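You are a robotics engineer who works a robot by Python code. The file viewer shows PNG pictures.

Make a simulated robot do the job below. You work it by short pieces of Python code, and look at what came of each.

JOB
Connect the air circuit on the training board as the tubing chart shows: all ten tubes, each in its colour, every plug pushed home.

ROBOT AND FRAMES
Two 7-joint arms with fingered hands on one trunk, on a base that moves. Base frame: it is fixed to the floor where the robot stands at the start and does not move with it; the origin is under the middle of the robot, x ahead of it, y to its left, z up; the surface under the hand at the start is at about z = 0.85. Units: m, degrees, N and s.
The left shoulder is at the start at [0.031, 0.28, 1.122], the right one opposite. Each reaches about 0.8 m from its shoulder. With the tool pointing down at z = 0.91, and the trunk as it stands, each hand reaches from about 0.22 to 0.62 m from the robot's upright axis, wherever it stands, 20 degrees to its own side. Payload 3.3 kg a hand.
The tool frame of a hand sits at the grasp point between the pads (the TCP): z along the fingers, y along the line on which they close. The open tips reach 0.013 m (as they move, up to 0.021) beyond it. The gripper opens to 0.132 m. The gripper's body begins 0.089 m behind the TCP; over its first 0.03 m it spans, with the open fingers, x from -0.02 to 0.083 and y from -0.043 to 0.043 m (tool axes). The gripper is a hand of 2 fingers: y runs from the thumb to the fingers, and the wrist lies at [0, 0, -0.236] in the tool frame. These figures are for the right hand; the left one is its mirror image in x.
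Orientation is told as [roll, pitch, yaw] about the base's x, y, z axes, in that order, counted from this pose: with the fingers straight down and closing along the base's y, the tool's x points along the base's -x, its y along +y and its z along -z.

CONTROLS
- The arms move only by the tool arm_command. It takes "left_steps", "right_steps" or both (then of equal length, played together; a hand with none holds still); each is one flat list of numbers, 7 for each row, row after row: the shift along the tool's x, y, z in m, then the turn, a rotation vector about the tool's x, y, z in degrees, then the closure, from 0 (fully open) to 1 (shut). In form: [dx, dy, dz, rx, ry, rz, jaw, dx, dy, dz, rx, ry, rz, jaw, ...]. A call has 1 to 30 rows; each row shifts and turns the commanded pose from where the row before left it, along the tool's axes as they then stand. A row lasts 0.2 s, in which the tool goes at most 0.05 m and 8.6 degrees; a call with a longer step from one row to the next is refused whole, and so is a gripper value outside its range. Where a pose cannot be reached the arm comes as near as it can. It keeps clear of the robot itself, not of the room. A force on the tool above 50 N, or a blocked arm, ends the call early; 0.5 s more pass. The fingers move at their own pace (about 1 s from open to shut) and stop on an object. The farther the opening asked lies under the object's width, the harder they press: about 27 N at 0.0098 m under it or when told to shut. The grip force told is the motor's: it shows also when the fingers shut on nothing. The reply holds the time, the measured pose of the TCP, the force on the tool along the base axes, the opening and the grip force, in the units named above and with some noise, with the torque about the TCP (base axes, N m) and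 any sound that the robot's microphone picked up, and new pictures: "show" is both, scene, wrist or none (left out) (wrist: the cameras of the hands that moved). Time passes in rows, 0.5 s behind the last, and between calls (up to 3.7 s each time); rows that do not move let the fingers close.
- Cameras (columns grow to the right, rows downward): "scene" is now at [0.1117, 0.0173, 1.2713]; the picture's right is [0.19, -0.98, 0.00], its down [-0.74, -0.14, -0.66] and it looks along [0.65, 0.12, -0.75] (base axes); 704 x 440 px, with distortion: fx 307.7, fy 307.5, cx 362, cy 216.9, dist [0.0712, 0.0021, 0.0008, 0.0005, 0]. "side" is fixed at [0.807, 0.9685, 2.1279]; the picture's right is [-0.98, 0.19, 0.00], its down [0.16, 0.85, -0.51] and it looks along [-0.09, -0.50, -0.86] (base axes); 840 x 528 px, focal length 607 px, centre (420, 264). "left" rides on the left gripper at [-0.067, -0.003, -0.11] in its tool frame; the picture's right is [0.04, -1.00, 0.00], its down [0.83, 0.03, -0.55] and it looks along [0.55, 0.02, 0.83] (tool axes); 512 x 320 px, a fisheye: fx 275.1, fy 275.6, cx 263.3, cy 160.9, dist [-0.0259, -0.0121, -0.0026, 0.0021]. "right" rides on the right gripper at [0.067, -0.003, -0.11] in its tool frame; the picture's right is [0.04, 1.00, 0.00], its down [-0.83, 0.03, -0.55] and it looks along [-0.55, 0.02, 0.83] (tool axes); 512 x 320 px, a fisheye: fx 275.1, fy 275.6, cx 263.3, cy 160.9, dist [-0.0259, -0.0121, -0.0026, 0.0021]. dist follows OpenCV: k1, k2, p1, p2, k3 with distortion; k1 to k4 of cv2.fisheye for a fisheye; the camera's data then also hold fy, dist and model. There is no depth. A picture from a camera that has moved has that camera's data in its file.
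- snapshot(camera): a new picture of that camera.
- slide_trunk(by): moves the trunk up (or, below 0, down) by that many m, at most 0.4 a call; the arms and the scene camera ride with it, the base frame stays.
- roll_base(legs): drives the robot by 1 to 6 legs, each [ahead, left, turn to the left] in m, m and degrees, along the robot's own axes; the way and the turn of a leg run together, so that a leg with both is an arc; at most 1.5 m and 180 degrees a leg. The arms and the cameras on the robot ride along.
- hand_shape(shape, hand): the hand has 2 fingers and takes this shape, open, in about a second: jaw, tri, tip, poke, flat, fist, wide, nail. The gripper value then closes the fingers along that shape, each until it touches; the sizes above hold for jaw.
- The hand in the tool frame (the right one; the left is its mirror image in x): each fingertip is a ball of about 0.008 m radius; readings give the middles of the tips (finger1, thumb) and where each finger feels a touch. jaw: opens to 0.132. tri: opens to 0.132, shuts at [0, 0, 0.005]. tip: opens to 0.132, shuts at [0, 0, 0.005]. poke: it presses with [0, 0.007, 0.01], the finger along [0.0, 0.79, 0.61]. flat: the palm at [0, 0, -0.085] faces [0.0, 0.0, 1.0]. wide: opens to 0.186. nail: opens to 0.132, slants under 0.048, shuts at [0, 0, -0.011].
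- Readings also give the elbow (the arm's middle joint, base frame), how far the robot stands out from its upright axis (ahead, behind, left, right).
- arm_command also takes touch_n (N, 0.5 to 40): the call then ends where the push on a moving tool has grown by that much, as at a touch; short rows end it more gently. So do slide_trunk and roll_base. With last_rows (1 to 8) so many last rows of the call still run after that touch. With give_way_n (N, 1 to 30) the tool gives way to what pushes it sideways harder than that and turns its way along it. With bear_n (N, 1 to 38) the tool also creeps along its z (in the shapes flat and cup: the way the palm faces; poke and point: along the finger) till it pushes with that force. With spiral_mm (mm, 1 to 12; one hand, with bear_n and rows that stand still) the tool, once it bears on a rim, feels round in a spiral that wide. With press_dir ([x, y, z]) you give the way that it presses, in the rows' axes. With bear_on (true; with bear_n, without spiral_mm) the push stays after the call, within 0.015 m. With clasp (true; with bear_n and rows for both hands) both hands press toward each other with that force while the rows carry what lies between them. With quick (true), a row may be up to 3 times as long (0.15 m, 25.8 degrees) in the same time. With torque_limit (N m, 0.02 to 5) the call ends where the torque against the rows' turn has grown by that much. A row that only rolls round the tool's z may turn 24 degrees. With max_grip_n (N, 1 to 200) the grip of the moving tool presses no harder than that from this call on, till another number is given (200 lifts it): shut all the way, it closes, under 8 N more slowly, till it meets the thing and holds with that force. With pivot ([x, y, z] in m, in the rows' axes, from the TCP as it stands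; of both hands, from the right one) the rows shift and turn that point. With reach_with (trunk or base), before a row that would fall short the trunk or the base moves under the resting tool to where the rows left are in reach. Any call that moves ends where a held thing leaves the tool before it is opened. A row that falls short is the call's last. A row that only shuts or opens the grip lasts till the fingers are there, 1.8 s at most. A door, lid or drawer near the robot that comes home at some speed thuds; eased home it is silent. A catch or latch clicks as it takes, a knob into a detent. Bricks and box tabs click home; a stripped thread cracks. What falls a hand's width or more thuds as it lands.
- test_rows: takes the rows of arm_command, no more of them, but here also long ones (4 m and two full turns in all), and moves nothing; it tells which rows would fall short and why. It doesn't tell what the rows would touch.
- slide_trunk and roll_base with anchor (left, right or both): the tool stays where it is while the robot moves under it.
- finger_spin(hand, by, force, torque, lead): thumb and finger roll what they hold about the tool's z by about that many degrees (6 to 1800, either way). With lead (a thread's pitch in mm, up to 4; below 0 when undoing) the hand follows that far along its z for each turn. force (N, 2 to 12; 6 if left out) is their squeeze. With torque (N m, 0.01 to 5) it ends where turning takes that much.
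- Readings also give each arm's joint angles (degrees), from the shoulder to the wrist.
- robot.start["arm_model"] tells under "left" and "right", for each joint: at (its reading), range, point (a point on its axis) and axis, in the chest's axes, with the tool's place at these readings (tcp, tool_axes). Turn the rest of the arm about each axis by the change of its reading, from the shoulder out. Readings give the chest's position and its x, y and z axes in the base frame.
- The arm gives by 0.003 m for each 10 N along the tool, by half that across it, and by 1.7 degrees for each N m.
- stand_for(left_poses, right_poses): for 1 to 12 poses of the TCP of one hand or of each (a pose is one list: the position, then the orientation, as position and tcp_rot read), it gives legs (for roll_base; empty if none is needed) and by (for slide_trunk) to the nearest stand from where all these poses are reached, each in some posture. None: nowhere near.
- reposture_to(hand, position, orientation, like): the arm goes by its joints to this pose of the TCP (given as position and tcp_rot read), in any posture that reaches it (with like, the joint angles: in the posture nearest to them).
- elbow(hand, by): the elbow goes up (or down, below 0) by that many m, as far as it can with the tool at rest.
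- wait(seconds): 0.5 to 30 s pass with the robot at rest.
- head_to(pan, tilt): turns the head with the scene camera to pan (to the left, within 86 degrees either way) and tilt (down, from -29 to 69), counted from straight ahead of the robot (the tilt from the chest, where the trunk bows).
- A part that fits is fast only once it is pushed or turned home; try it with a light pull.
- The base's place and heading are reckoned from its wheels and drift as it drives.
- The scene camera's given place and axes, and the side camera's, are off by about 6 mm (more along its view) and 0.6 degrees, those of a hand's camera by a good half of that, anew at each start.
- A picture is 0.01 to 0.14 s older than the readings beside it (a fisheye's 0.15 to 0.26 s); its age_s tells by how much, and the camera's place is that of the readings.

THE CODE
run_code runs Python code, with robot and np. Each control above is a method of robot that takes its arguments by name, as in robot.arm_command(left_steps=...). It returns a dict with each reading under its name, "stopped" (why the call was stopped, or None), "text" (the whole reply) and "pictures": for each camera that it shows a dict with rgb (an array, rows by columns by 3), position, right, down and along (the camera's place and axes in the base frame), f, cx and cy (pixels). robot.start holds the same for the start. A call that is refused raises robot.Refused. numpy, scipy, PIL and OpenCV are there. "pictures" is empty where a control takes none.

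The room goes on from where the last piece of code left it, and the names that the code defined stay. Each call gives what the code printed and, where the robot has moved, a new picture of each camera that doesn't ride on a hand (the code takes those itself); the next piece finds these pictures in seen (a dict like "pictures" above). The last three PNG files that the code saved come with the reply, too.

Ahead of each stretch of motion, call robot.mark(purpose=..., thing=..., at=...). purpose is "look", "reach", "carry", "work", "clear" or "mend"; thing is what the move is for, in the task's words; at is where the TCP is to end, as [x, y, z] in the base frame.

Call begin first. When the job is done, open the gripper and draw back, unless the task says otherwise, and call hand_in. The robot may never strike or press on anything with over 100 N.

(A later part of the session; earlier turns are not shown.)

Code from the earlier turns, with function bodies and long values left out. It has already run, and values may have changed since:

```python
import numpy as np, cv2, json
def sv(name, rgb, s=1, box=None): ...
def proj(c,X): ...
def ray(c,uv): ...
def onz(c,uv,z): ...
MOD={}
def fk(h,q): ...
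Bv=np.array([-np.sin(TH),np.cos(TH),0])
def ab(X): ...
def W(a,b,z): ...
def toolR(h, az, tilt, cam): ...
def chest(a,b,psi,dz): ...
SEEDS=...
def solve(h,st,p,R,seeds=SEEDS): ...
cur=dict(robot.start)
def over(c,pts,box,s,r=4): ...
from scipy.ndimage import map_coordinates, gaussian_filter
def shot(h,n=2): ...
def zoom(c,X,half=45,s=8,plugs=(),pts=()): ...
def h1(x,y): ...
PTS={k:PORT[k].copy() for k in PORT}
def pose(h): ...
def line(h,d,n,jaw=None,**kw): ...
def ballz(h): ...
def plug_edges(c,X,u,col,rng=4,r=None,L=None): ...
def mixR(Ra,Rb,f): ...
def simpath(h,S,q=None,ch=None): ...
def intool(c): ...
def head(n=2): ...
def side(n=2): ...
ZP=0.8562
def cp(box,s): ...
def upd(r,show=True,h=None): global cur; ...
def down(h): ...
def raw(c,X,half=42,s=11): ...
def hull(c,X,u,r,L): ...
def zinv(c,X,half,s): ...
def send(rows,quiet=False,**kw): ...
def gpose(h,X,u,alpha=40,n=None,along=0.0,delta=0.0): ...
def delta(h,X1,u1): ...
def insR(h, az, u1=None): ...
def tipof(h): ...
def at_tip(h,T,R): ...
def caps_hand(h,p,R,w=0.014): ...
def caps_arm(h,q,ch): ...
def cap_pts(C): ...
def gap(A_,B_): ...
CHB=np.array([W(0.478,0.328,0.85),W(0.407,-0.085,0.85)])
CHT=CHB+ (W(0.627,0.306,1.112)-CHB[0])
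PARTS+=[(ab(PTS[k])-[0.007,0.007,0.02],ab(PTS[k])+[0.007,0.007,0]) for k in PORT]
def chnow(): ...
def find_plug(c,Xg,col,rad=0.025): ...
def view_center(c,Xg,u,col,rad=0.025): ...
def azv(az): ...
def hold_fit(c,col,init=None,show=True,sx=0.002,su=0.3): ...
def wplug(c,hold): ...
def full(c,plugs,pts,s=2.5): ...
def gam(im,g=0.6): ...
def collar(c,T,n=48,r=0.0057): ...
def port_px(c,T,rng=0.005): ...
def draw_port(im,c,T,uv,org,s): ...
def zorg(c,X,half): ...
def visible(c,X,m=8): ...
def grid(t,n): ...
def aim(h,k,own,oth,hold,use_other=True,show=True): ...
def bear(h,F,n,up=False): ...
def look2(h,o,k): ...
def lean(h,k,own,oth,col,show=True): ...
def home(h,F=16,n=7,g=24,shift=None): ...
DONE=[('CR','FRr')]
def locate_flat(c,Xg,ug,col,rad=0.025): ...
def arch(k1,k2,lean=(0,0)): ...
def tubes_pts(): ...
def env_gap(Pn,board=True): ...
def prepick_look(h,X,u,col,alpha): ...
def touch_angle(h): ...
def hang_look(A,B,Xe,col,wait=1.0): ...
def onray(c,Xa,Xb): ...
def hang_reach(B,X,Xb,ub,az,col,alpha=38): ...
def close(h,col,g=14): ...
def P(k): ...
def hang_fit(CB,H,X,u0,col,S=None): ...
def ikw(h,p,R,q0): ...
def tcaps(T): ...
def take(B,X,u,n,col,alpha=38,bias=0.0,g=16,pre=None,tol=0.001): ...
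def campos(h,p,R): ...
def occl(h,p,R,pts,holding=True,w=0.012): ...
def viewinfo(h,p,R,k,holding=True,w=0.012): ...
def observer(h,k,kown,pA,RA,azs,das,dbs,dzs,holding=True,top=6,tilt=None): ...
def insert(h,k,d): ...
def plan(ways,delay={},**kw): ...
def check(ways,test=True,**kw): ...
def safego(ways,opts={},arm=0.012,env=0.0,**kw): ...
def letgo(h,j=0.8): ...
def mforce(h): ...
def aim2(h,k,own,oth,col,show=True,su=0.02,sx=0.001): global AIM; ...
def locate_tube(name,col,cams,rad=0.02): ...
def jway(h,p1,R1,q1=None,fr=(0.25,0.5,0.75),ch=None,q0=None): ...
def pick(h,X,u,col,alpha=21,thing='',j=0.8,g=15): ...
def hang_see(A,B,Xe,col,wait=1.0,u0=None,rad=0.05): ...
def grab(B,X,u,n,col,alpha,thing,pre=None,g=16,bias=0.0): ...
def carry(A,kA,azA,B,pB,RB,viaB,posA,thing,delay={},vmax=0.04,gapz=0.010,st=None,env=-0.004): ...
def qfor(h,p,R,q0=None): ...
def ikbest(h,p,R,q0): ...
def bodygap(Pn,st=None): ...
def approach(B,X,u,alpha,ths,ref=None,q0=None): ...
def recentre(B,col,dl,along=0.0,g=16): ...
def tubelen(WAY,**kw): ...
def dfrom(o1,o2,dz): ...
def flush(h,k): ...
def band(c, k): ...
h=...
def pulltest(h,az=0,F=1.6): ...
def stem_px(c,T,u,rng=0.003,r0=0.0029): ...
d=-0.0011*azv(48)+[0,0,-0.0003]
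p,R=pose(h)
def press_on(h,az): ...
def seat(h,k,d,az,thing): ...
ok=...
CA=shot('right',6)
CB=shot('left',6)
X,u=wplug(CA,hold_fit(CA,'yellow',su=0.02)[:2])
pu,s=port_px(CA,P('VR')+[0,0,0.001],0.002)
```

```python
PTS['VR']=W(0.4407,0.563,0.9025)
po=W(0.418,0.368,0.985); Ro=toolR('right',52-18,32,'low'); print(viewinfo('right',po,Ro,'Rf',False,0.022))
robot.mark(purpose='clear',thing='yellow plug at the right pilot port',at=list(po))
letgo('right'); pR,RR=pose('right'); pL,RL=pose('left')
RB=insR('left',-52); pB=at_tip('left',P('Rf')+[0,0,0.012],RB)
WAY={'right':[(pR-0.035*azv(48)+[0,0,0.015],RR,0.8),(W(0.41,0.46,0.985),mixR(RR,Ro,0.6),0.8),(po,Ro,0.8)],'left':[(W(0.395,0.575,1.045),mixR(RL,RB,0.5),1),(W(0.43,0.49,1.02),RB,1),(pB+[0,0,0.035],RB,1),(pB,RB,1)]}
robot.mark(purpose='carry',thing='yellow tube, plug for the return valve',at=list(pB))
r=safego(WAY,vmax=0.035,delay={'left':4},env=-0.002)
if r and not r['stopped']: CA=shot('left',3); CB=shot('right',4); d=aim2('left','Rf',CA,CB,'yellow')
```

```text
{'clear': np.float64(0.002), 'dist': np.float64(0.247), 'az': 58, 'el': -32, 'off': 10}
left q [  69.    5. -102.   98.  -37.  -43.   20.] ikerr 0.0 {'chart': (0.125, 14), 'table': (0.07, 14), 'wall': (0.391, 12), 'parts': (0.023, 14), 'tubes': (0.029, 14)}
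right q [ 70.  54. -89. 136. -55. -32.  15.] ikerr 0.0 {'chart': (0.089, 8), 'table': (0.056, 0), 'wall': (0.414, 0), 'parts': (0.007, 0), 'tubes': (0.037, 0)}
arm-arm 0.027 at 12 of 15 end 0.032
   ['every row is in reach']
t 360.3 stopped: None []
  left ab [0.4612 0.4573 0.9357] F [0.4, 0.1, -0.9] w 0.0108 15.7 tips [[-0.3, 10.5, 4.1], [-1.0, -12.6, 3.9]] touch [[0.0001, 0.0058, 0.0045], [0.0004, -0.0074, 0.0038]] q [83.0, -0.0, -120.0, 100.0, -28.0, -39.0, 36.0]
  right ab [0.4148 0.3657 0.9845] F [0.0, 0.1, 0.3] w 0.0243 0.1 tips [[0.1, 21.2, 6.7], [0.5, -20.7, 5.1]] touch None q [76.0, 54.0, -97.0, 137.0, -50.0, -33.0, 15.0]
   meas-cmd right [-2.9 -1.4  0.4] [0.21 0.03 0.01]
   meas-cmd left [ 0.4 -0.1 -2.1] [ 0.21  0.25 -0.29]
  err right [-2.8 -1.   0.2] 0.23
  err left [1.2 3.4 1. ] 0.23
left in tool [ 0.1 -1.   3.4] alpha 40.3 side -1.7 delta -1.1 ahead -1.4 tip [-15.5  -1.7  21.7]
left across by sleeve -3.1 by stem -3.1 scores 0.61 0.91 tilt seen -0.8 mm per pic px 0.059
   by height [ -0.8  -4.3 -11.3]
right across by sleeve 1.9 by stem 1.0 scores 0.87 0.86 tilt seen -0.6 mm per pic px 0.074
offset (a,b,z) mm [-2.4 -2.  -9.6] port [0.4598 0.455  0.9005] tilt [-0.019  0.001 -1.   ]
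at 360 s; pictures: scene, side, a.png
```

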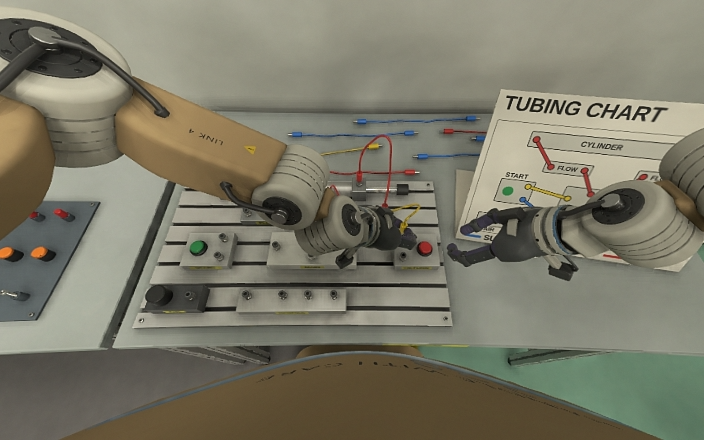

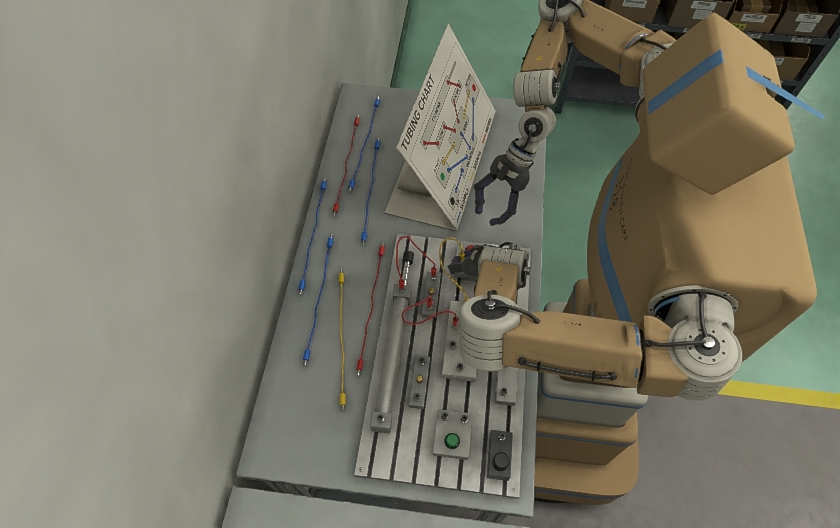

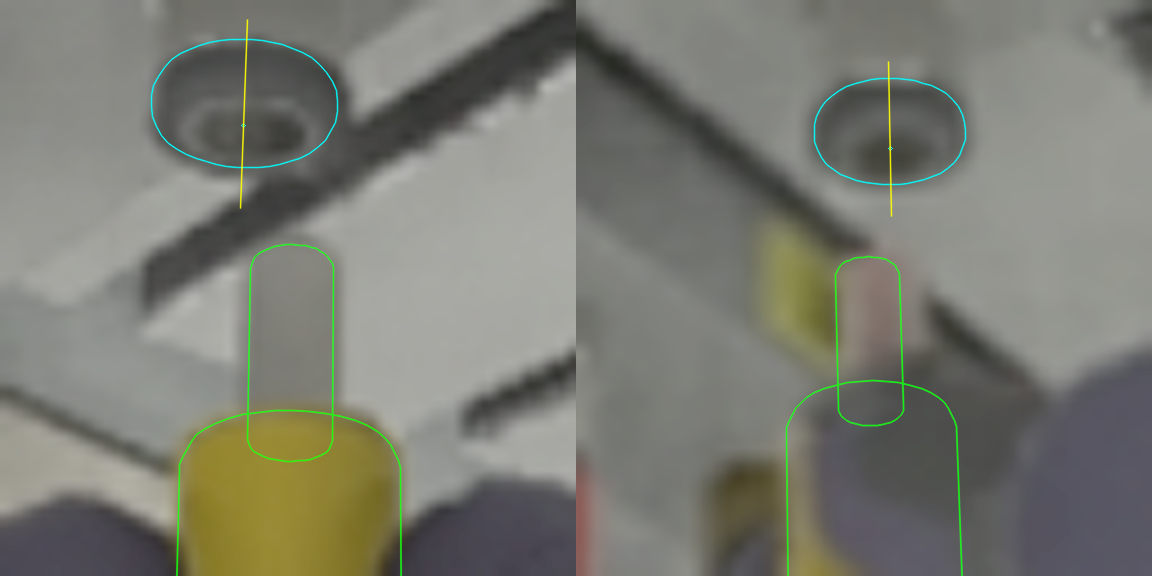

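```python
def pulltest(h,az=0,F=1.6):
    Fv=np.array(cur[h+'_contact_force']); z0=pose(h)[0][2]; p,R=pose(h)
    d=np.array([0,0,0.00053*max(Fv[2],0)+0.0005])+0.0002*np.r_[Fv[:2],0]
    r=send({h:np.array([list(R.T@d/2)+[0,0,0,1.0]]*2+[[0,0,0,0,0,0,1.0]]*2)},quiet=True); F0=(cur[h+'_contact_force'][2]*2+mforce(h)[2])/3; held=F0<-1.2
    if not held:
        p,R=pose(h); st=([max(F0-1,0)/2500] if F0>1.5 else [])+[0.00035]*20
        r=send({h:np.array([list(R.T@np.array([0,0,s]))+[0,0,0,1.0] for s in st])},quiet=True,touch_n=max(0.8,F0+F)); held=bool(r['stopped'])
    rose=pose(h)[0][2]-z0; print('pull from %.1f'%F0,'end',cur[h+'_contact_force'],'stopped',r['stopped'] and r['stopped'][:18],'rose %.1f'%(rose*1000)); ok='pop' not in r['text'] and rose<0.005 and held; print('HOLDS' if ok else 'UNSURE'); return ok
def flush(h,k): return gam(zoom(shot(h,4),P(k)+[0,0,0.003],20,10))
d=dfrom(-2.8,0.9,-9.5)
ok=seat('left','Rf',d,-52,'yellow plug into the return valve port'); print(ok)
sv('a.png',np.hstack([flush('left','Rf'),flush('right','Rf')]))
```

```text
t 362.3 stopped: stopped in row 7 (left hand): the force on the tool changed by as much as was asked; the commanded pose now lies on the row's line, as far along as the tool got []
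  left ab [0.4564 0.4538 0.9273] F [0.2, -1.3, 1.2] w 0.011 16.0 tips [[-0.3, 10.5, 4.1], [-1.0, -12.6, 3.9]] touch [[0.0003, 0.0058, 0.0047], [-0.0001, -0.0066, 0.0046]] q [81.0, -1.0, -120.0, 99.0, -27.0, -39.0, 34.0]
depth -1.7
False
at 362 s; pictures: scene, side, a.png
```

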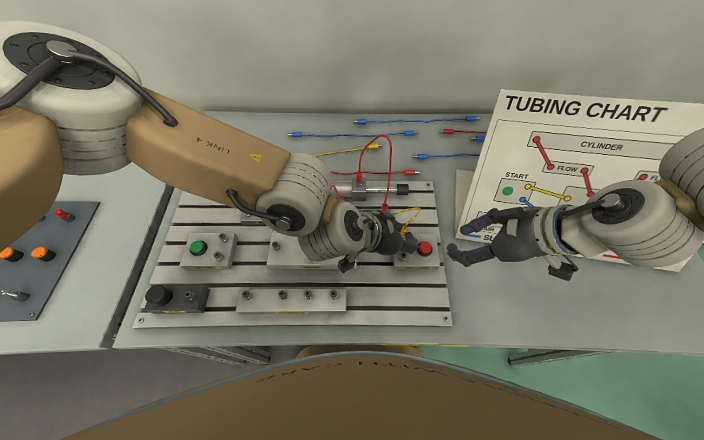

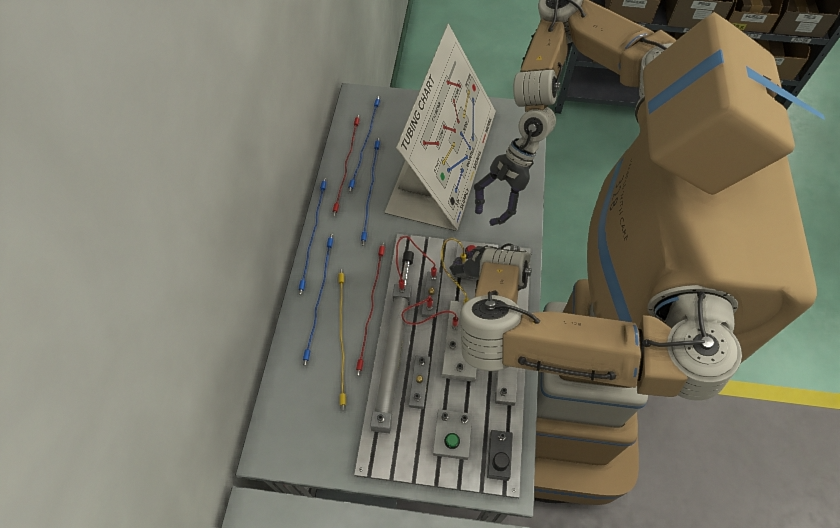

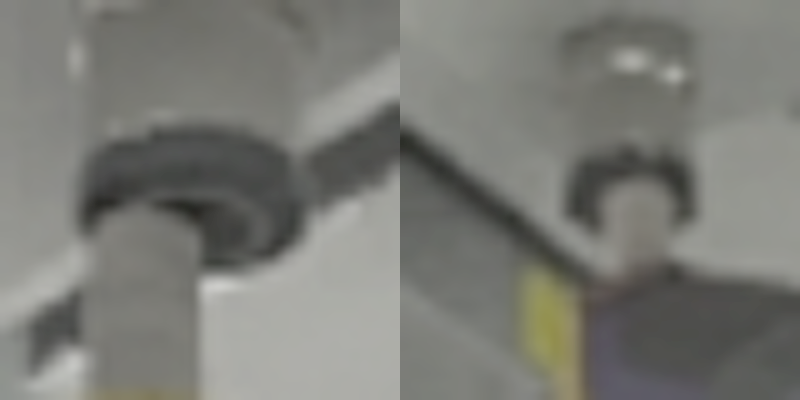

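```python
d=dfrom(2.4,-0.5,2.0); robot.mark(purpose='mend',thing='yellow plug on the rim of the return valve port',at=list(pose('left')[0]+d))
line('left',d,2,quiet=True); CA=shot('left',3); CB=shot('right',4); d=aim2('left','Rf',CA,CB,'yellow')
```

```text
left in tool [ 0.1 -1.2  3.2] alpha 40.4 side -1.0 delta -1.2 ahead -1.6 tip [-15.5  -1.6  21.5]
left across by sleeve -0.1 by stem -0.0 scores 0.66 0.89 tilt seen -1.3 mm per pic px 0.059
   by height [ 2.9 -3.9 -3.3]
right across by sleeve 0.8 by stem -0.5 scores 0.76 0.79 tilt seen -1.0 mm per pic px 0.075
offset (a,b,z) mm [ 0.3 -0.5 -0.8] port [0.4596 0.4558 0.9012] tilt [-0.026 -0.004 -1.   ]
at 363 s; pictures: scene, side, a.png
```

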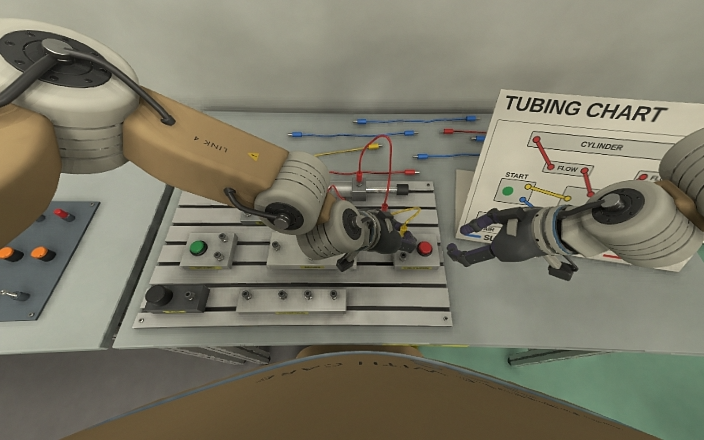

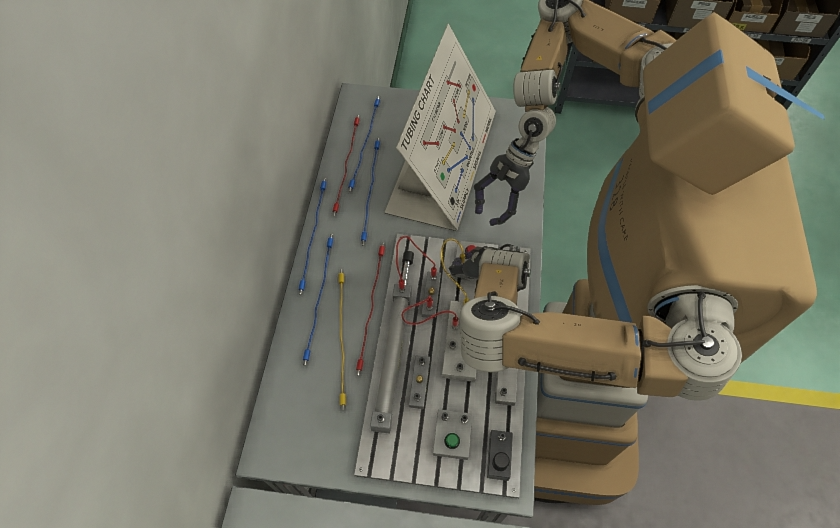

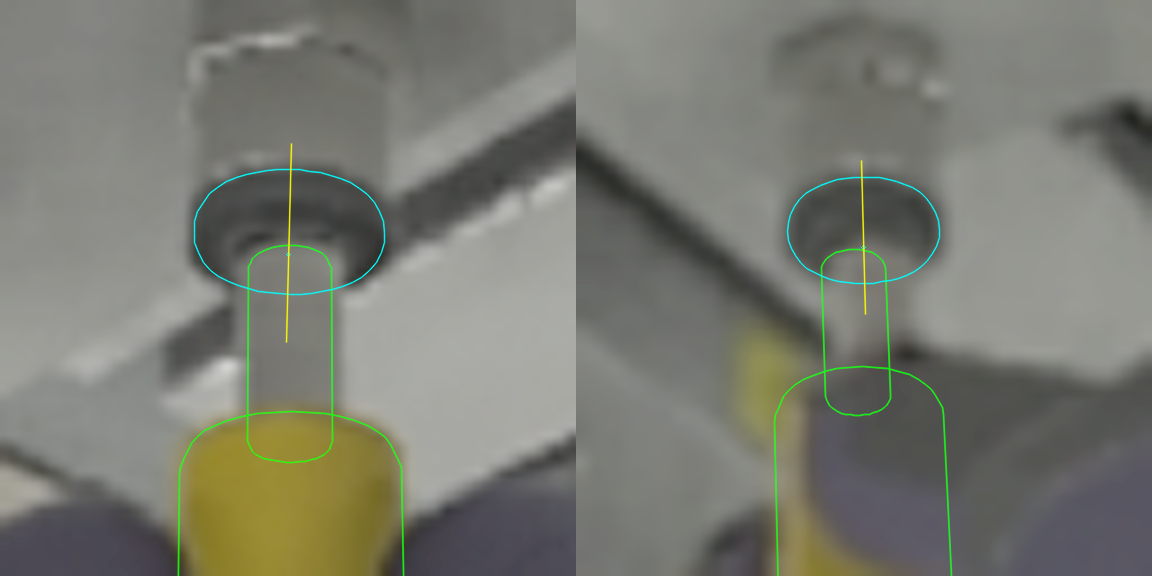

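```python
d=dfrom(0,-0.1,-1.0)
ok=seat('left','Rf',d,-52,'yellow plug into the return valve port'); print(ok)
sv('a.png',np.hstack([flush('left','Rf'),flush('right','Rf')]))
```

```text
t 365.1 stopped: stopped in row 8 (left hand): the force on the tool changed by as much as was asked; the commanded pose now lies on the row's line, as far along as the tool got []
  left ab [0.4599 0.4551 0.9228] F [0.1, 0.9, -2.2] w 0.0104 16.1 tips [[-0.3, 10.5, 4.1], [-1.0, -12.6, 3.9]] touch [[0.0, 0.0065, 0.004], [-0.0002, -0.0064, 0.0047]] q [80.0, -1.0, -121.0, 98.0, -26.0, -39.0, 33.0]
depth 6.2
t 366.8 stopped: None ['heard: snap']
  left ab [0.4589 0.4545 0.9134] F [-0.7, -1.7, 14.4] w 0.0115 26.1 tips [[-0.3, 10.5, 4.1], [0.0, -11.3, 2.7]] touch [[-0.0006, 0.0068, 0.0044], [0.0001, -0.0067, 0.0031]] q [79.0, -1.0, -122.0, 97.0, -23.0, -39.0, 30.0]
sank 7.4
snap True
pull from 0.1 end [-0.8, -0.7, 0.1] stopped stopped in row 2 ( rose 0.7
HOLDS
True
at 369 s; pictures: scene, side, a.png
```

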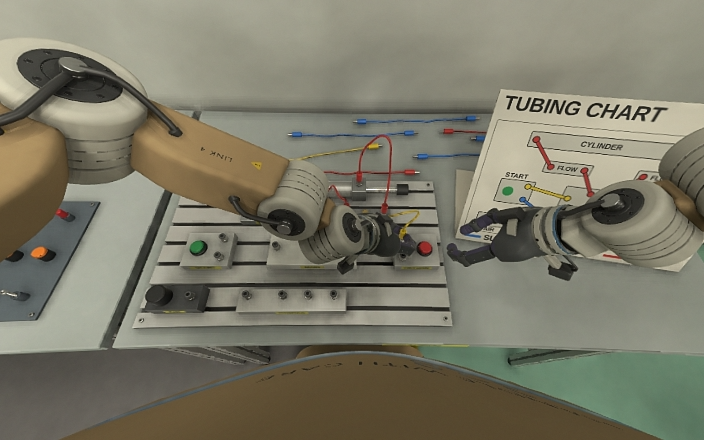

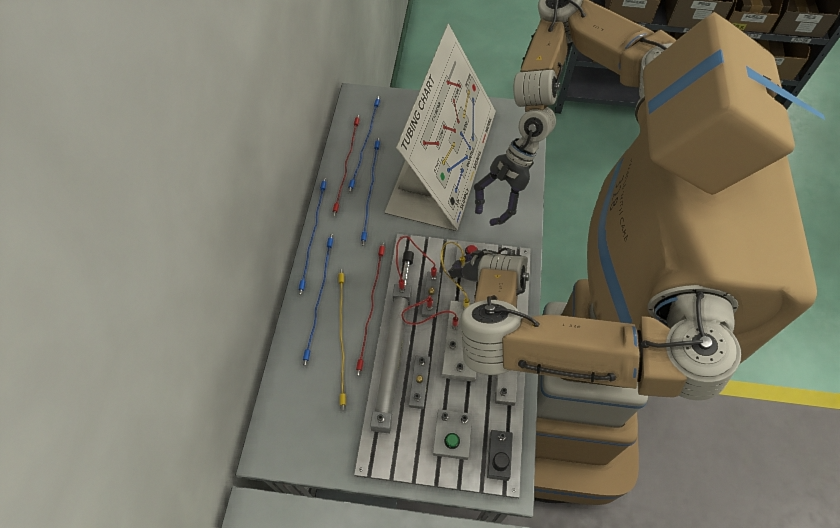

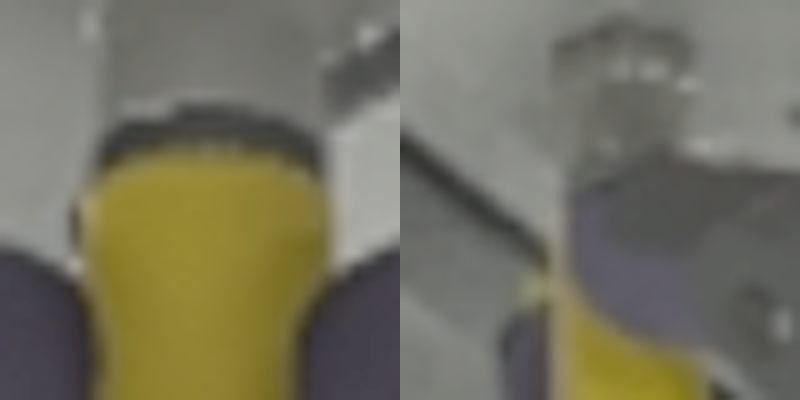

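```python
DONE.append(('Rf','VR')); PTS['Rf']=W(0.4597,0.4553,0.8995)
S=side(4); H=head(3); CR_=shot('right',3)
def boxpts(a0,b0,ha,hb,z): return [W(a0+i*ha,b0+j*hb,z) for i in(-1,1) for j in(-1,1)]
sv('a.png',over(S,[W(0.268,b,0.85) for b in np.arange(0.3,1.0,0.1)]+[W(0.095,0.537,z) for z in(0.3,0.5,0.7,0.9)],(480,180,760,528),3))
sv('b.png',cv2.resize(gam(CR_['rgb']),None,fx=2,fy=2))
print(PARTS); print(cur['stands out'],[ab(x) for x in CHB],[ab(x) for x in CHT])
```

```text
[((0.297, 0.365, 0.85), (0.627, 0.947, 0.862)), ((0.405, 0.375, 0.85), (0.475, 0.472, 0.884)), ((0.425, 0.395, 0.85), (0.457, 0.427, 0.897)), ((0.405, 0.545, 0.85), (0.475, 0.722, 0.888)), ((0.405, 0.795, 0.85), (0.475, 0.892, 0.884)), ((0.423, 0.843, 0.85), (0.455, 0.875, 0.897)), ((0.508, 0.475, 0.85), (0.536, 0.582, 0.88)), ((0.508, 0.687, 0.85), (0.536, 0.794, 0.88)), ((0.515, 0.521, 0.85), (0.529, 0.535, 0.895)), ((0.515, 0.733, 0.85), (0.529, 0.747, 0.895)), ((0.57, 0.527, 0.85), (0.606, 0.857, 0.9)), ((0.58, 0.43, 0.875), (0.595, 0.53, 0.89)), ((0.576, 0.41, 0.87), (0.6, 0.436, 0.894)), ((0.315, 0.562, 0.85), (0.36, 0.765, 0.884)), ((0.315, 0.815, 0.85), (0.36, 0.925, 0.893)), ((0.32, 0.875, 0.85), (0.358, 0.913, 0.92)), (array([0.3325, 0.8338, 0.8886]), array([0.3465, 0.8478, 0.9086])), (array([0.3351, 0.7382, 0.8796]), array([0.3491, 0.7522, 0.8996])), (array([0.3356, 0.6733, 0.8793]), array([0.3496, 0.6873, 0.8993])), (array([0.3359, 0.6263, 0.8792]), array([0.3499, 0.6403, 0.8992])), (array([0.3363, 0.5793, 0.8796]), array([0.3503, 0.5933, 0.8996])), (array([0.4106, 0.8066, 0.8808]), array([0.4246, 0.8206, 0.9008])), (array([0.451 , 0.8072, 0.8787]), array([0.465 , 0.8212, 0.8987])), (array([0.4323, 0.6989, 0.8815]), array([0.4463, 0.7129, 0.9015])), (array([0.4118, 0.6268, 0.8829]), array([0.4258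, 0.6408, 0.9029])), (array([0.4519, 0.6513, 0.8831]), array([0.4659, 0.6653, 0.9031])), (array([0.4508, 0.6038, 0.8869]), array([0.4648, 0.6178, 0.9069])), (array([0.4325, 0.555 , 0.8834]), array([0.4465, 0.569 , 0.9034])), (array([0.4132, 0.4469, 0.8798]), array([0.4272, 0.4609, 0.8998])), (array([0.4536, 0.4466, 0.8772]), array([0.4676, 0.4606, 0.8972])), (array([0.5137, 0.7732, 0.8738]), array([0.5277, 0.7872, 0.8938])), (array([0.5156, 0.561 , 0.8732]), array([0.5296, 0.575 , 0.8932])), (array([0.5148, 0.4816, 0.8758]), array([0.5288, 0.4956, 0.8958])), (array([0.5813, 0.5357, 0.8955]), array([0.5953, 0.5497, 0.9155])), (array([0.5139, 0.6936, 0.8757]), array([0.5279, 0.7076, 0.8957])), (array([0.5788, 0.8338, 0.8971]), array([0.5928, 0.8478, 0.9171]))]
[0.397, 0.306, 0.34, 0.565] [array([0.478, 0.328, 0.85 ]), array([ 0.407, -0.085,  0.85 ])] [array([0.627, 0.306, 1.112]), array([ 0.556, -0.107,  1.112])]
at 369 s; pictures: a.png, b.png
```

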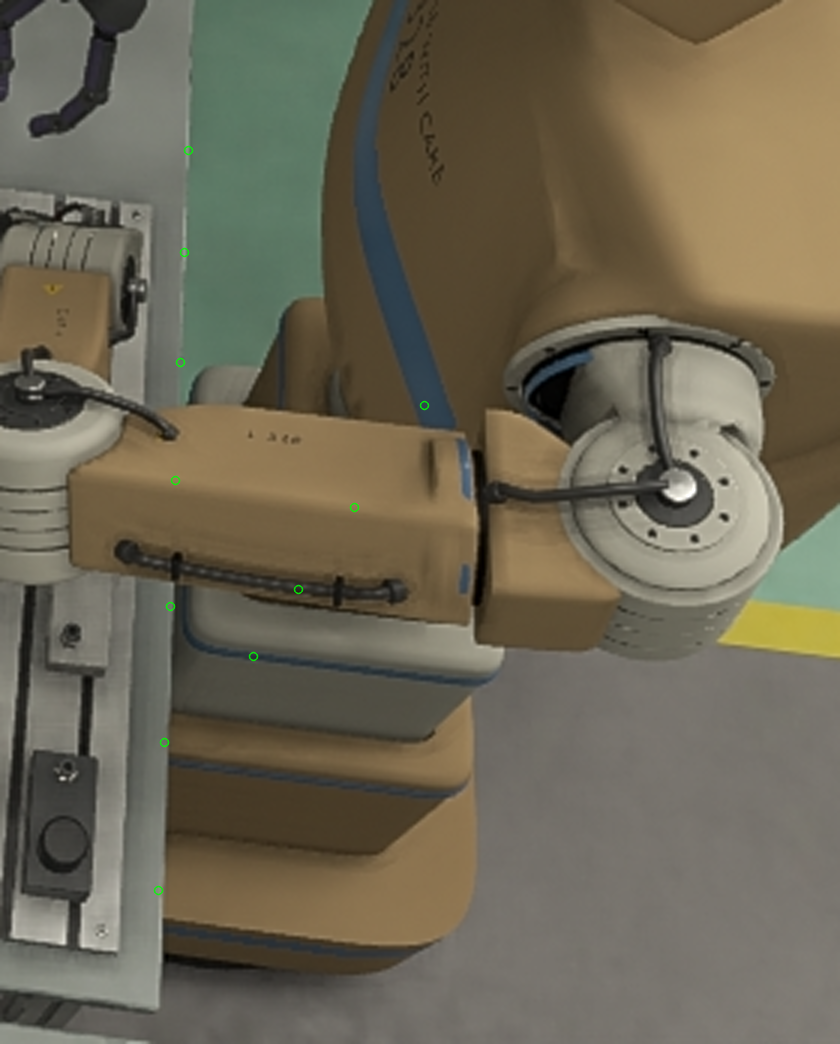

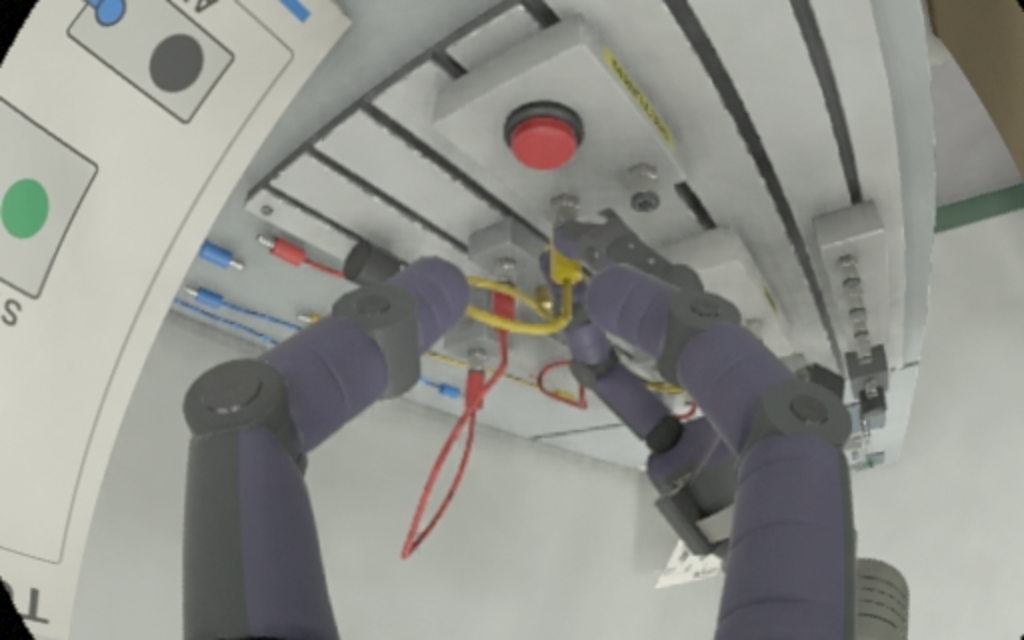

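```python
for n,col in(('R3','red'),('Y2','yellow'),('B1','blue'),('B2','blue')):
    print(n); T=locate_tube(n,col,[S],0.015)
for k in PTS:
    if k[0] in 'RYB' and k[1].isdigit(): print(k,ab(PTS[k]))
sv('a.png',over(S,[PTS[k] for k in PTS if k[0] in 'RYB' and k[1].isdigit()],(270,80,470,430),3))
def stands(h,poses,a0s=(0.10,),b0s=(0.45,0.5,0.55,0.6),psis=(-35,-45,-55,-65,-75),dzs=(0.0,),seed=None,top=5,key=None):
    out=[]
    for a0 in a0s:
      for b0 in b0s:
        for psi in psis:
          for dz in dzs:
            c=chest(a0,b0,psi,dz); m=MOD[h]; sh=c[0]+c[1]@m['pt'][1]; ds=[np.linalg.norm(p-0.236*R[:,2]-sh) for p,R in poses]
            if max(ds)>0.462: continue
            qs=[]
            for p,R in poses:
                s=solve(h,(a0,b0,psi,dz),p,R,seeds=[seed] if seed is not None else SEEDS[:3])
                if not s: break
                qs.append(s[0])
            else:
                g=[env_gap(cap_pts(caps_arm(h,q,c))) for mar,q in qs]
                out.append(((a0,b0,psi,dz),round(max(ds),3),round(min(x[0] for x in qs)),qs[0][1].round().tolist(),{k:round(min(x[k] for x in g),3) for k in('chart','table','parts','tubes')}))
    out.sort(key=key or (lambda x:abs(x[0][2])+50*abs(x[0][1]-0.6)))
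    for x in out[:top]: print('  ',x)
    return out
print(SEEDS)
for name,X,u,al in(('R3r',W(0.70,0.42,ZP),-Bv,17),('Y2r',PTS['Y2r'],W(0.21,-0.98,0),17),('B1r',PTS['B1r'],-Bv,17),('B3r',PTS['B3r'],-Bv,17),('B2r dragged',W(0.79,0.25,ZP),-Bv,17),('R4l rev',PTS['R4l'],-Bv,19),('B4l rev',PTS['B4l'],-Bv,19)):
    print(name); stands('left',[gpose('left',X,u,al,delta=0.002)],b0s=(0.3,0.4,0.5,0.6),top=3)
```

```text
R3
plug [0.6557 0.7137 0.8562] dir [-0.003  1.    -0.   ] r,L 0.0062 0.0242 n 28 rms px 0.36
plug [0.6568 0.421  0.8562] dir [ 0.014 -1.    -0.   ] r,L 0.0062 0.0242 n 24 rms px 0.34
Y2
plug [0.678  0.7954 0.8562] dir [-0.22   0.975 -0.   ] r,L 0.0062 0.0242 n 29 rms px 0.42
plug [0.7389 0.5086 0.8562] dir [ 0.215 -0.977 -0.   ] r,L 0.0062 0.0242 n 24 rms px 0.35
B1
plug [0.7768 0.7073 0.8562] dir [-0.043  0.999 -0.   ] r,L 0.0062 0.0242 n 29 rms px 0.43
plug [0.7866 0.4151 0.8562] dir [ 0.034 -0.999 -0.   ] r,L 0.0062 0.0242 n 23 rms px 0.35
B2
plug [0.8274 0.5358 0.8562] dir [-0.089  0.996 -0.   ] r,L 0.0062 0.0242 n 25 rms px 0.43
plug [0.8403 0.2449 0.8562] dir [ 0.027 -1.    -0.   ] r,L 0.0062 0.0242 n 23 rms px 0.26
R1r [ 0.3087 -0.0469  0.857 ]
R1l [0.307  0.2492 0.857 ]
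R2r [0.3494 0.0236 0.8569]
R2l [0.3469 0.3188 0.8571]
Y1r [ 0.3774 -0.0432  0.8569]
Y1l [0.3729 0.2526 0.857 ]
R3r [0.6567 0.42   0.857 ]
R3l [0.6552 0.7154 0.857 ]
Y2r [0.7391 0.5075 0.857 ]
Y2l [0.6768 0.7969 0.857 ]
B1r [0.7866 0.4136 0.857 ]
B1l [0.7761 0.7091 0.857 ]
B2r [0.8402 0.2439 0.857 ]
B2l [0.8266 0.5385 0.8571]
B3r [0.7286 0.0746 0.862 ]
B3l [0.707  0.3843 0.857 ]
B4r [ 0.7538 -0.0809  0.862 ]
B4l [0.7679 0.228  0.857 ]
R4r [ 0.7989 -0.0037  0.862 ]
R4l [0.7933 0.3088 0.857 ]
[array([30., 30.,  0., 80.,  0.,  0.,  0.]), array([ 60.,  60., -60.,  70.,   0., -40.,  90.]), array([ 60.,  60., -60.,  70.,   0., -40., -90.]), array([ 120.,   30., -110.,   60.,  -50.,   50.,   60.]), array([ 120.,   30., -110.,   60.,  -50.,   50., -120.]), array([ 20.,  20.,  20.,  90.,   0., -70.,   0.])]
R3r
   ((0.1, 0.5, -35, 0.0), np.float64(0.461), 34, [36.0, 50.0, -25.0, 76.0, -50.0, 24.0, 127.0], {'chart': 0.317, 'table': 0.027, 'parts': 0.021, 'tubes': 0.097})
   ((0.1, 0.4, -35, 0.0), np.float64(0.459), 40, [24.0, 65.0, -24.0, 78.0, -44.0, 40.0, 129.0], {'chart': 0.317, 'table': 0.027, 'parts': 0.038, 'tubes': 0.07})
   ((0.1, 0.6, -45, 0.0), np.float64(0.445), 38, [27.0, 48.0, -15.0, 83.0, -46.0, 13.0, 131.0], {'chart': 0.317, 'table': 0.027, 'parts': -0.013, 'tubes': 0.097})
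Y2r
   ((0.1, 0.6, -35, 0.0), np.float64(0.455), 37, [31.0, 44.0, -15.0, 79.0, -47.0, 9.0, 129.0], {'chart': 0.39, 'table': 0.028, 'parts': -0.016, 'tubes': 0.158})
   ((0.1, 0.5, -35, 0.0), np.float64(0.449), 38, [18.0, 59.0, -12.0, 82.0, -40.0, 25.0, 134.0], {'chart': 0.39, 'table': 0.028, 'parts': 0.008, 'tubes': 0.149})
   ((0.1, 0.6, -45, 0.0), np.float64(0.42), 27, [9.0, 42.0, 17.0, 90.0, -57.0, 5.0, 127.0], {'chart': 0.39, 'table': 0.012, 'parts': -0.033, 'tubes': 0.158})
B1r
   ((0.1, 0.6, -75, 0.0), np.float64(0.452), 23, [-28.0, 49.0, 57.0, 77.0, -61.0, 27.0, 121.0], {'chart': 0.337, 'table': 0.028, 'parts': 0.012, 'tubes': 0.041})
B3r
   ((0.1, 0.3, -55, 0.0), np.float64(0.445), 37, [17.0, 55.0, -6.0, 84.0, -40.0, 15.0, 135.0], {'chart': 0.1, 'table': 0.033, 'parts': -0.002, 'tubes': -0.045})
   ((0.1, 0.4, -65, 0.0), np.float64(0.448), 36, [14.0, 52.0, 1.0, 83.0, -39.0, 7.0, 136.0], {'chart': 0.114, 'table': 0.033, 'parts': -0.017, 'tubes': -0.041})
   ((0.1, 0.3, -65, 0.0), np.float64(0.417), 27, [-6.0, 46.0, 33.0, 91.0, -57.0, 10.0, 129.0], {'chart': 0.091, 'table': 0.024, 'parts': -0.013, 'tubes': -0.041})
B2r dragged
   ((0.1, 0.5, -75, 0.0), np.float64(0.46), 26, [-15.0, 51.0, 46.0, 74.0, -58.0, 20.0, 122.0], {'chart': 0.229, 'table': 0.027, 'parts': 0.003, 'tubes': -0.056})
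   ((0.1, 0.4, -75, 0.0), np.float64(0.457), 21, [-35.0, 49.0, 61.0, 74.0, -63.0, 32.0, 118.0], {'chart': 0.168, 'table': 0.027, 'parts': 0.022, 'tubes': -0.03})
R4l rev
   ((0.1, 0.5, -75, 0.0), np.float64(0.455), 23, [-27.0, 52.0, 56.0, 75.0, -61.0, 25.0, 122.0], {'chart': 0.246, 'table': 0.036, 'parts': 0.019, 'tubes': -0.041})
B4l rev
   ((0.1, 0.3, -55, 0.0), np.float64(0.461), 27, [-7.0, 62.0, 23.0, 74.0, -57.0, 32.0, 123.0], {'chart': 0.172, 'table': 0.036, 'parts': 0.027, 'tubes': -0.035})
   ((0.1, 0.5, -65, 0.0), np.float64(0.462), 34, [8.0, 61.0, 2.0, 78.0, -37.0, 18.0, 138.0], {'chart': 0.202, 'table': 0.036, 'parts': 0.03, 'tubes': -0.023})
   ((0.1, 0.4, -65, 0.0), np.float64(0.443), 26, [-12.0, 54.0, 37.0, 81.0, -58.0, 21.0, 126.0], {'chart': 0.199, 'table': 0.036, 'parts': 0.008, 'tubes': -0.053})
at 369 s; pictures: a.png
```

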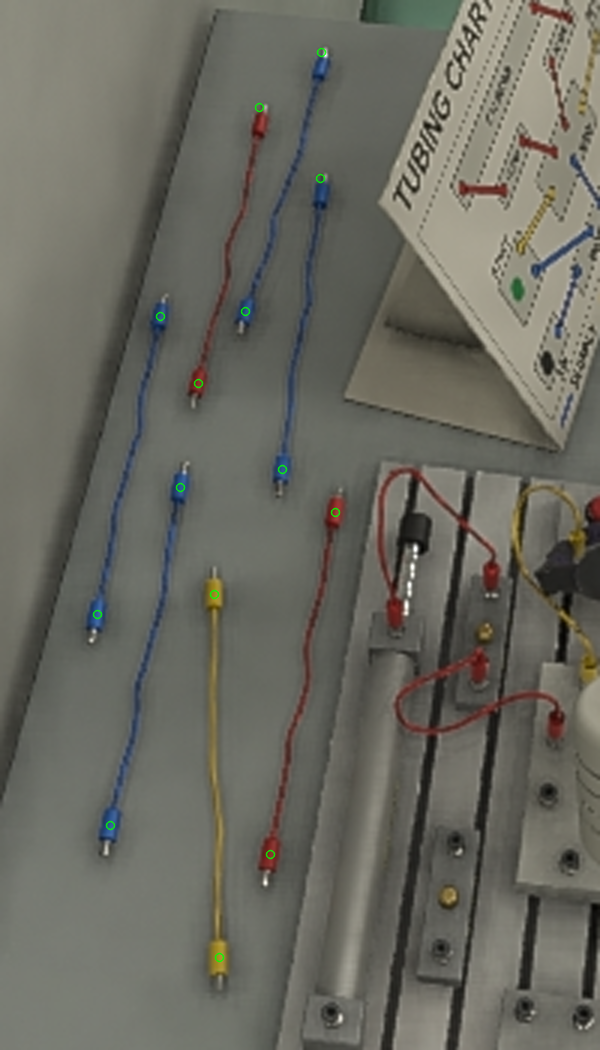

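```python
tc=intool(CR_)
def onx(px,x=0.0105):
    d=ray(tc,np.array(px)/2)[0]; t=(x-tc['position'][0])/d[0]; return ((tc['position']+t*d)*1000).round(1)
for nm,px in(('f knuckle c',(228,396)),('f knuckle outer',(186,400)),('t knuckle c',(807,412)),('t knuckle outer',(850,420)),('f joint c',(372,306)),('f joint outer',(335,306)),('t joint c',(706,308)),('t joint outer',(738,310)),('f prox outer',(184,600)),('t prox outer',(855,600))):
    print(nm,onx(px))
print(cur['right_fingertips'])
for px in[(382,462),(277,1050),(330,750)]:
    print('board edge',ab(onz(S,np.array(px)/3+[270,80],0.862)[0]))
for px in[(215,12),(0,800),(100,440)]:
    print('table/wall edge',ab(onz(S,np.array(px)/3+[270,80],0.85)[0]))
sv('a.png',over(H,[W(a,b,0.85) for a in(0.87,0.885) for b in(0.4,0.55,0.7,0.85)],(170,80,500,200),4))
```

```text
f knuckle c [ 10.5 -47.4 -45.1]
f knuckle outer [ 10.5 -55.  -47.1]
t knuckle c [ 10.5  45.2 -44.6]
t knuckle outer [ 10.5  53.1 -46.9]
f joint c [ 10.5 -29.2 -17.5]
f joint outer [ 10.5 -36.5 -17.9]
t joint c [ 10.5  35.4 -14. ]
t joint outer [ 10.5  42.4 -14.2]
f prox outer [ 10.5 -39.6 -80.9]
t prox outer [ 10.5  39.4 -79.2]
[[0.0001, 0.0212, 0.0067], [0.0005, -0.0207, 0.0051]]
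board edge [0.6248 0.3706 0.862 ]
board edge [0.6228 0.8578 0.862 ]
board edge [0.6241 0.6308 0.862 ]
table/wall edge [ 0.867  -0.1304  0.85  ]
table/wall edge [0.8629 0.6993 0.85  ]
table/wall edge [0.8631 0.3738 0.85  ]
at 369 s; pictures: a.png
```

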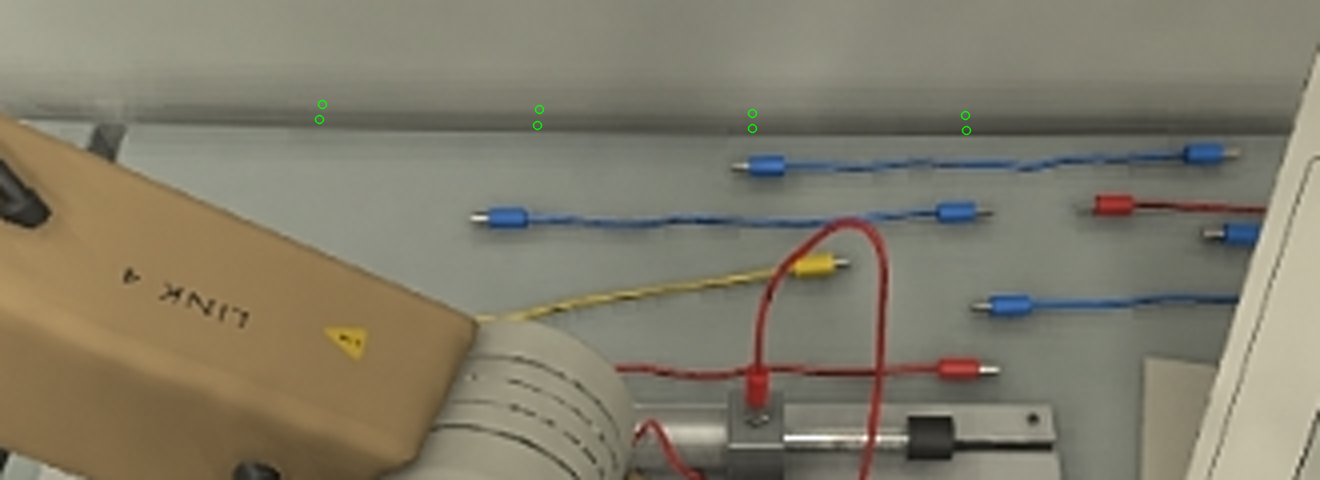

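```python
def caps_hand(h,p,R,w=0.014):
    s=1 if h=='right' else -1; j=w+0.014; k=min(0.55*w+0.036,0.068)
    L=[]
    for g in(1,-1): L+=[((0,g*w,.005),(0,g*j,-.014),.0095),((0,g*j,-.014),(0,g*k,-.045),.0105),((0,g*k,-.045),(0,g*.03,-.089),.012)]
    L+=[((0,.022,-.108),(0,.012,-.15),.025),((0,-.022,-.108),(0,-.012,-.15),.025),((0,0,-.175),(0,0,-.236),.045),((.03*s,0,-.125),(.072*s,0,-.115),.019)]
    return [(p+R@np.array(a_),p+R@np.array(b_),r_) for a_,b_,r_ in L]
PARTS[0]=((0.297,0.365,0.85),(0.625,0.947,0.862))
def tR(h,az,tilt): return toolR(h,az-18,tilt,'low')
def at(h,k,az,al=38,dz=0.0): R=tR(h,az,al); return (P(k)+[0,0,0.016+dz],R)
def survey(st,items):
    c=chest(*st); print('stand',st)
    for nm,h,(p,R) in items:
        s=solve(h,st,p,R,seeds=[np.array([90,20,-105,100,-55,-20,x]) for x in(-90,0,90)]); sh=c[0]+c[1]@MOD[h]['pt'][1]
        if not s: print('  ',nm,'NO',round(np.linalg.norm(p-0.236*R[:,2]-sh),3)); continue
        PA=cap_pts(caps_arm(h,s[0][1],c)); g=env_gap(PA)
        print('  ',nm,'d',round(np.linalg.norm(p-0.236*R[:,2]-sh),3),'m',round(s[0][0]),s[0][1].round().astype(int).tolist(),'body',round(bodygap(cap_pts(caps_hand(h,p,R)),c),3),{k:round(g[k],2) for k in('chart','tubes')})
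items=[('pick R3r','right',(W(0.657,0.42,0.863),tR('right',90,0))),('top','right',(W(0.47,0.64,1.26),tR('right',90,15))),('grab','left',(W(0.47,0.715,1.0),tR('left',-55,38))),
 ('Btop','left',(W(0.47,0.77,1.23),tR('left',-55,30))),('Alow','right',(W(0.50,0.71,1.0),tR('right',70,75))),('regrab','right',(W(0.50,0.71,1.0),tR('right',55,38))),
 ('FLl','right',at('right','FLl',45)),('CL','left',at('left','CL',-35)),('CL-20','left',at('left','CL',-20)),('FLr','right',at('right','FLr',20)),('VA','left',at('left','VA',-45))]
for st in[(0.11,0.62,12,0.1),(0.11,0.62,18,0.1),(0.11,0.62,12,0.05)]: survey(st,items)
```

```text
stand (0.11, 0.62, 12, 0.1)
   pick R3r d 0.479 m 13 [96, 24, -115, 60, -71, 14, -41] body 0.323 {'chart': 0.07, 'tubes': 0.07}
   top d 0.442 m 15 [155, 6, -112, 79, -66, 64, 7] body 0.15 {'chart': 0.37, 'tubes': 0.29}
   grab d 0.313 m 21 [97, 28, -90, 123, -56, -13, 25] body 0.121 {'chart': 0.53, 'tubes': 0.24}
   Btop d 0.385 m 20 [140, 27, -94, 100, -64, 38, 25] body 0.166 {'chart': 0.63, 'tubes': 0.43}
   Alow d 0.311 m 19 [44, 39, -70, 125, -8, -29, -35] body 0.092 {'chart': 0.1, 'tubes': -0.01}
   regrab d 0.325 m 24 [108, 11, -100, 119, -60, -25, 62] body 0.1 {'chart': 0.19, 'tubes': 0.11}
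   FLl d 0.412 m 19 [85, -4, -95, 91, -64, -41, 52] body 0.124 {'chart': 0.17, 'tubes': 0.06}
   CL d 0.399 m 35 [85, 36, -89, 98, -49, -15, 8] body 0.223 {'chart': 0.58, 'tubes': 0.28}
   CL-20 d 0.381 m 30 [86, 32, -91, 103, -54, -28, 29] body 0.197 {'chart': 0.55, 'tubes': 0.25}
   FLr d 0.373 m 10 [103, -13, -114, 103, -74, -33, 110] body 0.085 {'chart': 0.25, 'tubes': 0.07}
   VA d 0.329 m 26 [84, 13, -95, 118, -58, -37, 36] body 0.08 {'chart': 0.45, 'tubes': 0.16}
stand (0.11, 0.62, 18, 0.1)
   pick R3r d 0.451 m 13 [97, 37, -113, 74, -71, 9, -34] body 0.311 {'chart': 0.06, 'tubes': 0.07}
   top d 0.42 m 14 [156, 13, -110, 87, -69, 61, 11] body 0.143 {'chart': 0.35, 'tubes': 0.27}
   grab d 0.341 m 29 [96, 21, -89, 115, -55, -9, 19] body 0.135 {'chart': 0.53, 'tubes': 0.24}
   Btop d 0.409 m 22 [139, 20, -95, 93, -62, 40, 20] body 0.175 {'chart': 0.63, 'tubes': 0.43}
   Alow d 0.286 m 13 [51, 47, -85, 131, 8, -32, -36] body 0.074 {'chart': 0.07, 'tubes': -0.01}
   regrab d 0.299 m 18 [111, 15, -103, 126, -62, -27, 71] body 0.088 {'chart': 0.19, 'tubes': 0.11}
   FLl d 0.389 m 19 [90, 0, -101, 99, -65, -40, 66] body 0.121 {'chart': 0.18, 'tubes': 0.06}
   CL d 0.427 m 35 [86, 26, -90, 89, -49, -11, 3] body 0.242 {'chart': 0.58, 'tubes': 0.28}
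   CL-20 d 0.409 m 32 [86, 24, -91, 94, -52, -25, 23] body 0.215 {'chart': 0.55, 'tubes': 0.25}
   FLr d 0.351 m 9 [106, -12, -119, 110, -75, -31, 122] body 0.081 {'chart': 0.26, 'tubes': 0.07}
   VA d 0.351 m 29 [84, 8, -95, 112, -55, -33, 28] body 0.088 {'chart': 0.45, 'tubes': 0.16}
stand (0.11, 0.62, 12, 0.05)
   pick R3r d 0.469 m 12 [104, 24, -119, 65, -72, 20, -37] body 0.32 {'chart': 0.07, 'tubes': 0.07}
   top d 0.474 m 6 [164, -1, -127, 69, -56, 81, 6] body 0.169 {'chart': 0.35, 'tubes': 0.27}
   grab d 0.311 m 21 [107, 28, -89, 123, -56, -5, 31] body 0.118 {'chart': 0.53, 'tubes': 0.24}
   Btop d 0.414 m 18 [148, 23, -98, 90, -66, 47, 21] body 0.177 {'chart': 0.63, 'tubes': 0.43}
   Alow d 0.288 m 14 [53, 40, -69, 130, -17, -34, -21] body 0.089 {'chart': 0.07, 'tubes': -0.01}
   regrab d 0.323 m 24 [117, 12, -98, 119, -60, -16, 66] body 0.097 {'chart': 0.19, 'tubes': 0.11}
   FLl d 0.4 m 17 [99, -6, -99, 95, -64, -30, 64] body 0.121 {'chart': 0.19, 'tubes': 0.06}
   CL d 0.389 m 31 [94, 36, -91, 101, -53, -10, 15] body 0.221 {'chart': 0.58, 'tubes': 0.28}
   CL-20 d 0.371 m 26 [97, 32, -94, 106, -58, -22, 37] body 0.194 {'chart': 0.55, 'tubes': 0.25}
   FLr d 0.359 m 10 [114, -13, -113, 107, -72, -23, 113] body 0.082 {'chart': 0.25, 'tubes': 0.07}
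   VA d 0.314 m 22 [98, 11, -97, 122, -58, -29, 48] body 0.077 {'chart': 0.45, 'tubes': 0.16}
at 369 s; pictures: none, as the robot has not moved
```

```python
m=MOD['right']; print([ (j,round(np.linalg.norm(fk('right',np.array([90,20,-100,j,0,0,0.]))[2][5]-m['pt'][1]),3)) for j in(2,20,35,60,90,120,144)])
robot.mark(purpose='clear',thing='yellow plug at the return valve',at=list(W(0.45,0.60,1.18)))
letgo('left'); pL,RL=pose('left'); pR,RR=pose('right')
RL2=tR('left',-55-19,35); RR2=tR('right',71,3)
WAY={'left':[(pL+0.025*azv(145)+[0,0,0.018],RL,0.8),(W(0.40,0.495,1.0),RL,0.8),(W(0.41,0.54,1.11),mixR(RL,RL2,0.5),0.8),(W(0.45,0.60,1.18),RL2,0.8)],'right':[(W(0.43,0.31,1.11),mixR(RR,RR2,0.5),0.8),(W(0.455,0.25,1.22),RR2,0.8)]}
r=safego(WAY,vmax=0.04,env=-0.003)
```

```text
[(2, np.float64(0.561)), (20, np.float64(0.561)), (35, np.float64(0.551)), (60, np.float64(0.513)), (90, np.float64(0.436)), (120, np.float64(0.33)), (144, np.float64(0.228))]
left q [109.  37. -87. 123. -59.  10.  21.] ikerr 0.0 {'chart': (0.13, 0), 'table': (0.057, 0), 'wall': (0.384, 10), 'parts': (0.011, 0), 'tubes': (-0.003, 0)}
right q [ 141.   37. -119.  107.  -80.   39.   -7.] ikerr 0.0 {'chart': (0.102, 0), 'table': (0.131, 0), 'wall': (0.374, 10), 'parts': (0.088, 0), 'tubes': (0.088, 0)}
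arm-arm 0.061 at 0 of 11 end 0.316
   ['every row is in reach']
t 373.4 stopped: None []
  left ab [0.4486 0.5996 1.1804] F [0.2, -0.1, 0.1] w 0.0283 0.0 tips [[-0.8, 20.9, 5.2], [-0.6, -22.2, 3.4]] touch None q [115.0, 36.0, -95.0, 125.0, -52.0, 10.0, 24.0]
  right ab [0.454  0.2474 1.2209] F [0.0, 0.1, -0.5] w 0.0243 0.1 tips [[0.1, 21.2, 6.7], [0.5, -20.7, 5.1]] touch None q [146.0, 37.0, -125.0, 109.0, -75.0, 41.0, -5.0]
   meas-cmd left [-1.  -0.6 -0.1] [-0.12 -0.02  0.14]
   meas-cmd right [-3.4 -4.3  2.4] [ 0.34 -0.25  0.04]
  err left [-1.3 -1.  -0.4] 0.23
  err right [-0.9 -2.2  2.4] 0.3
at 373 s; pictures: scene, side
```

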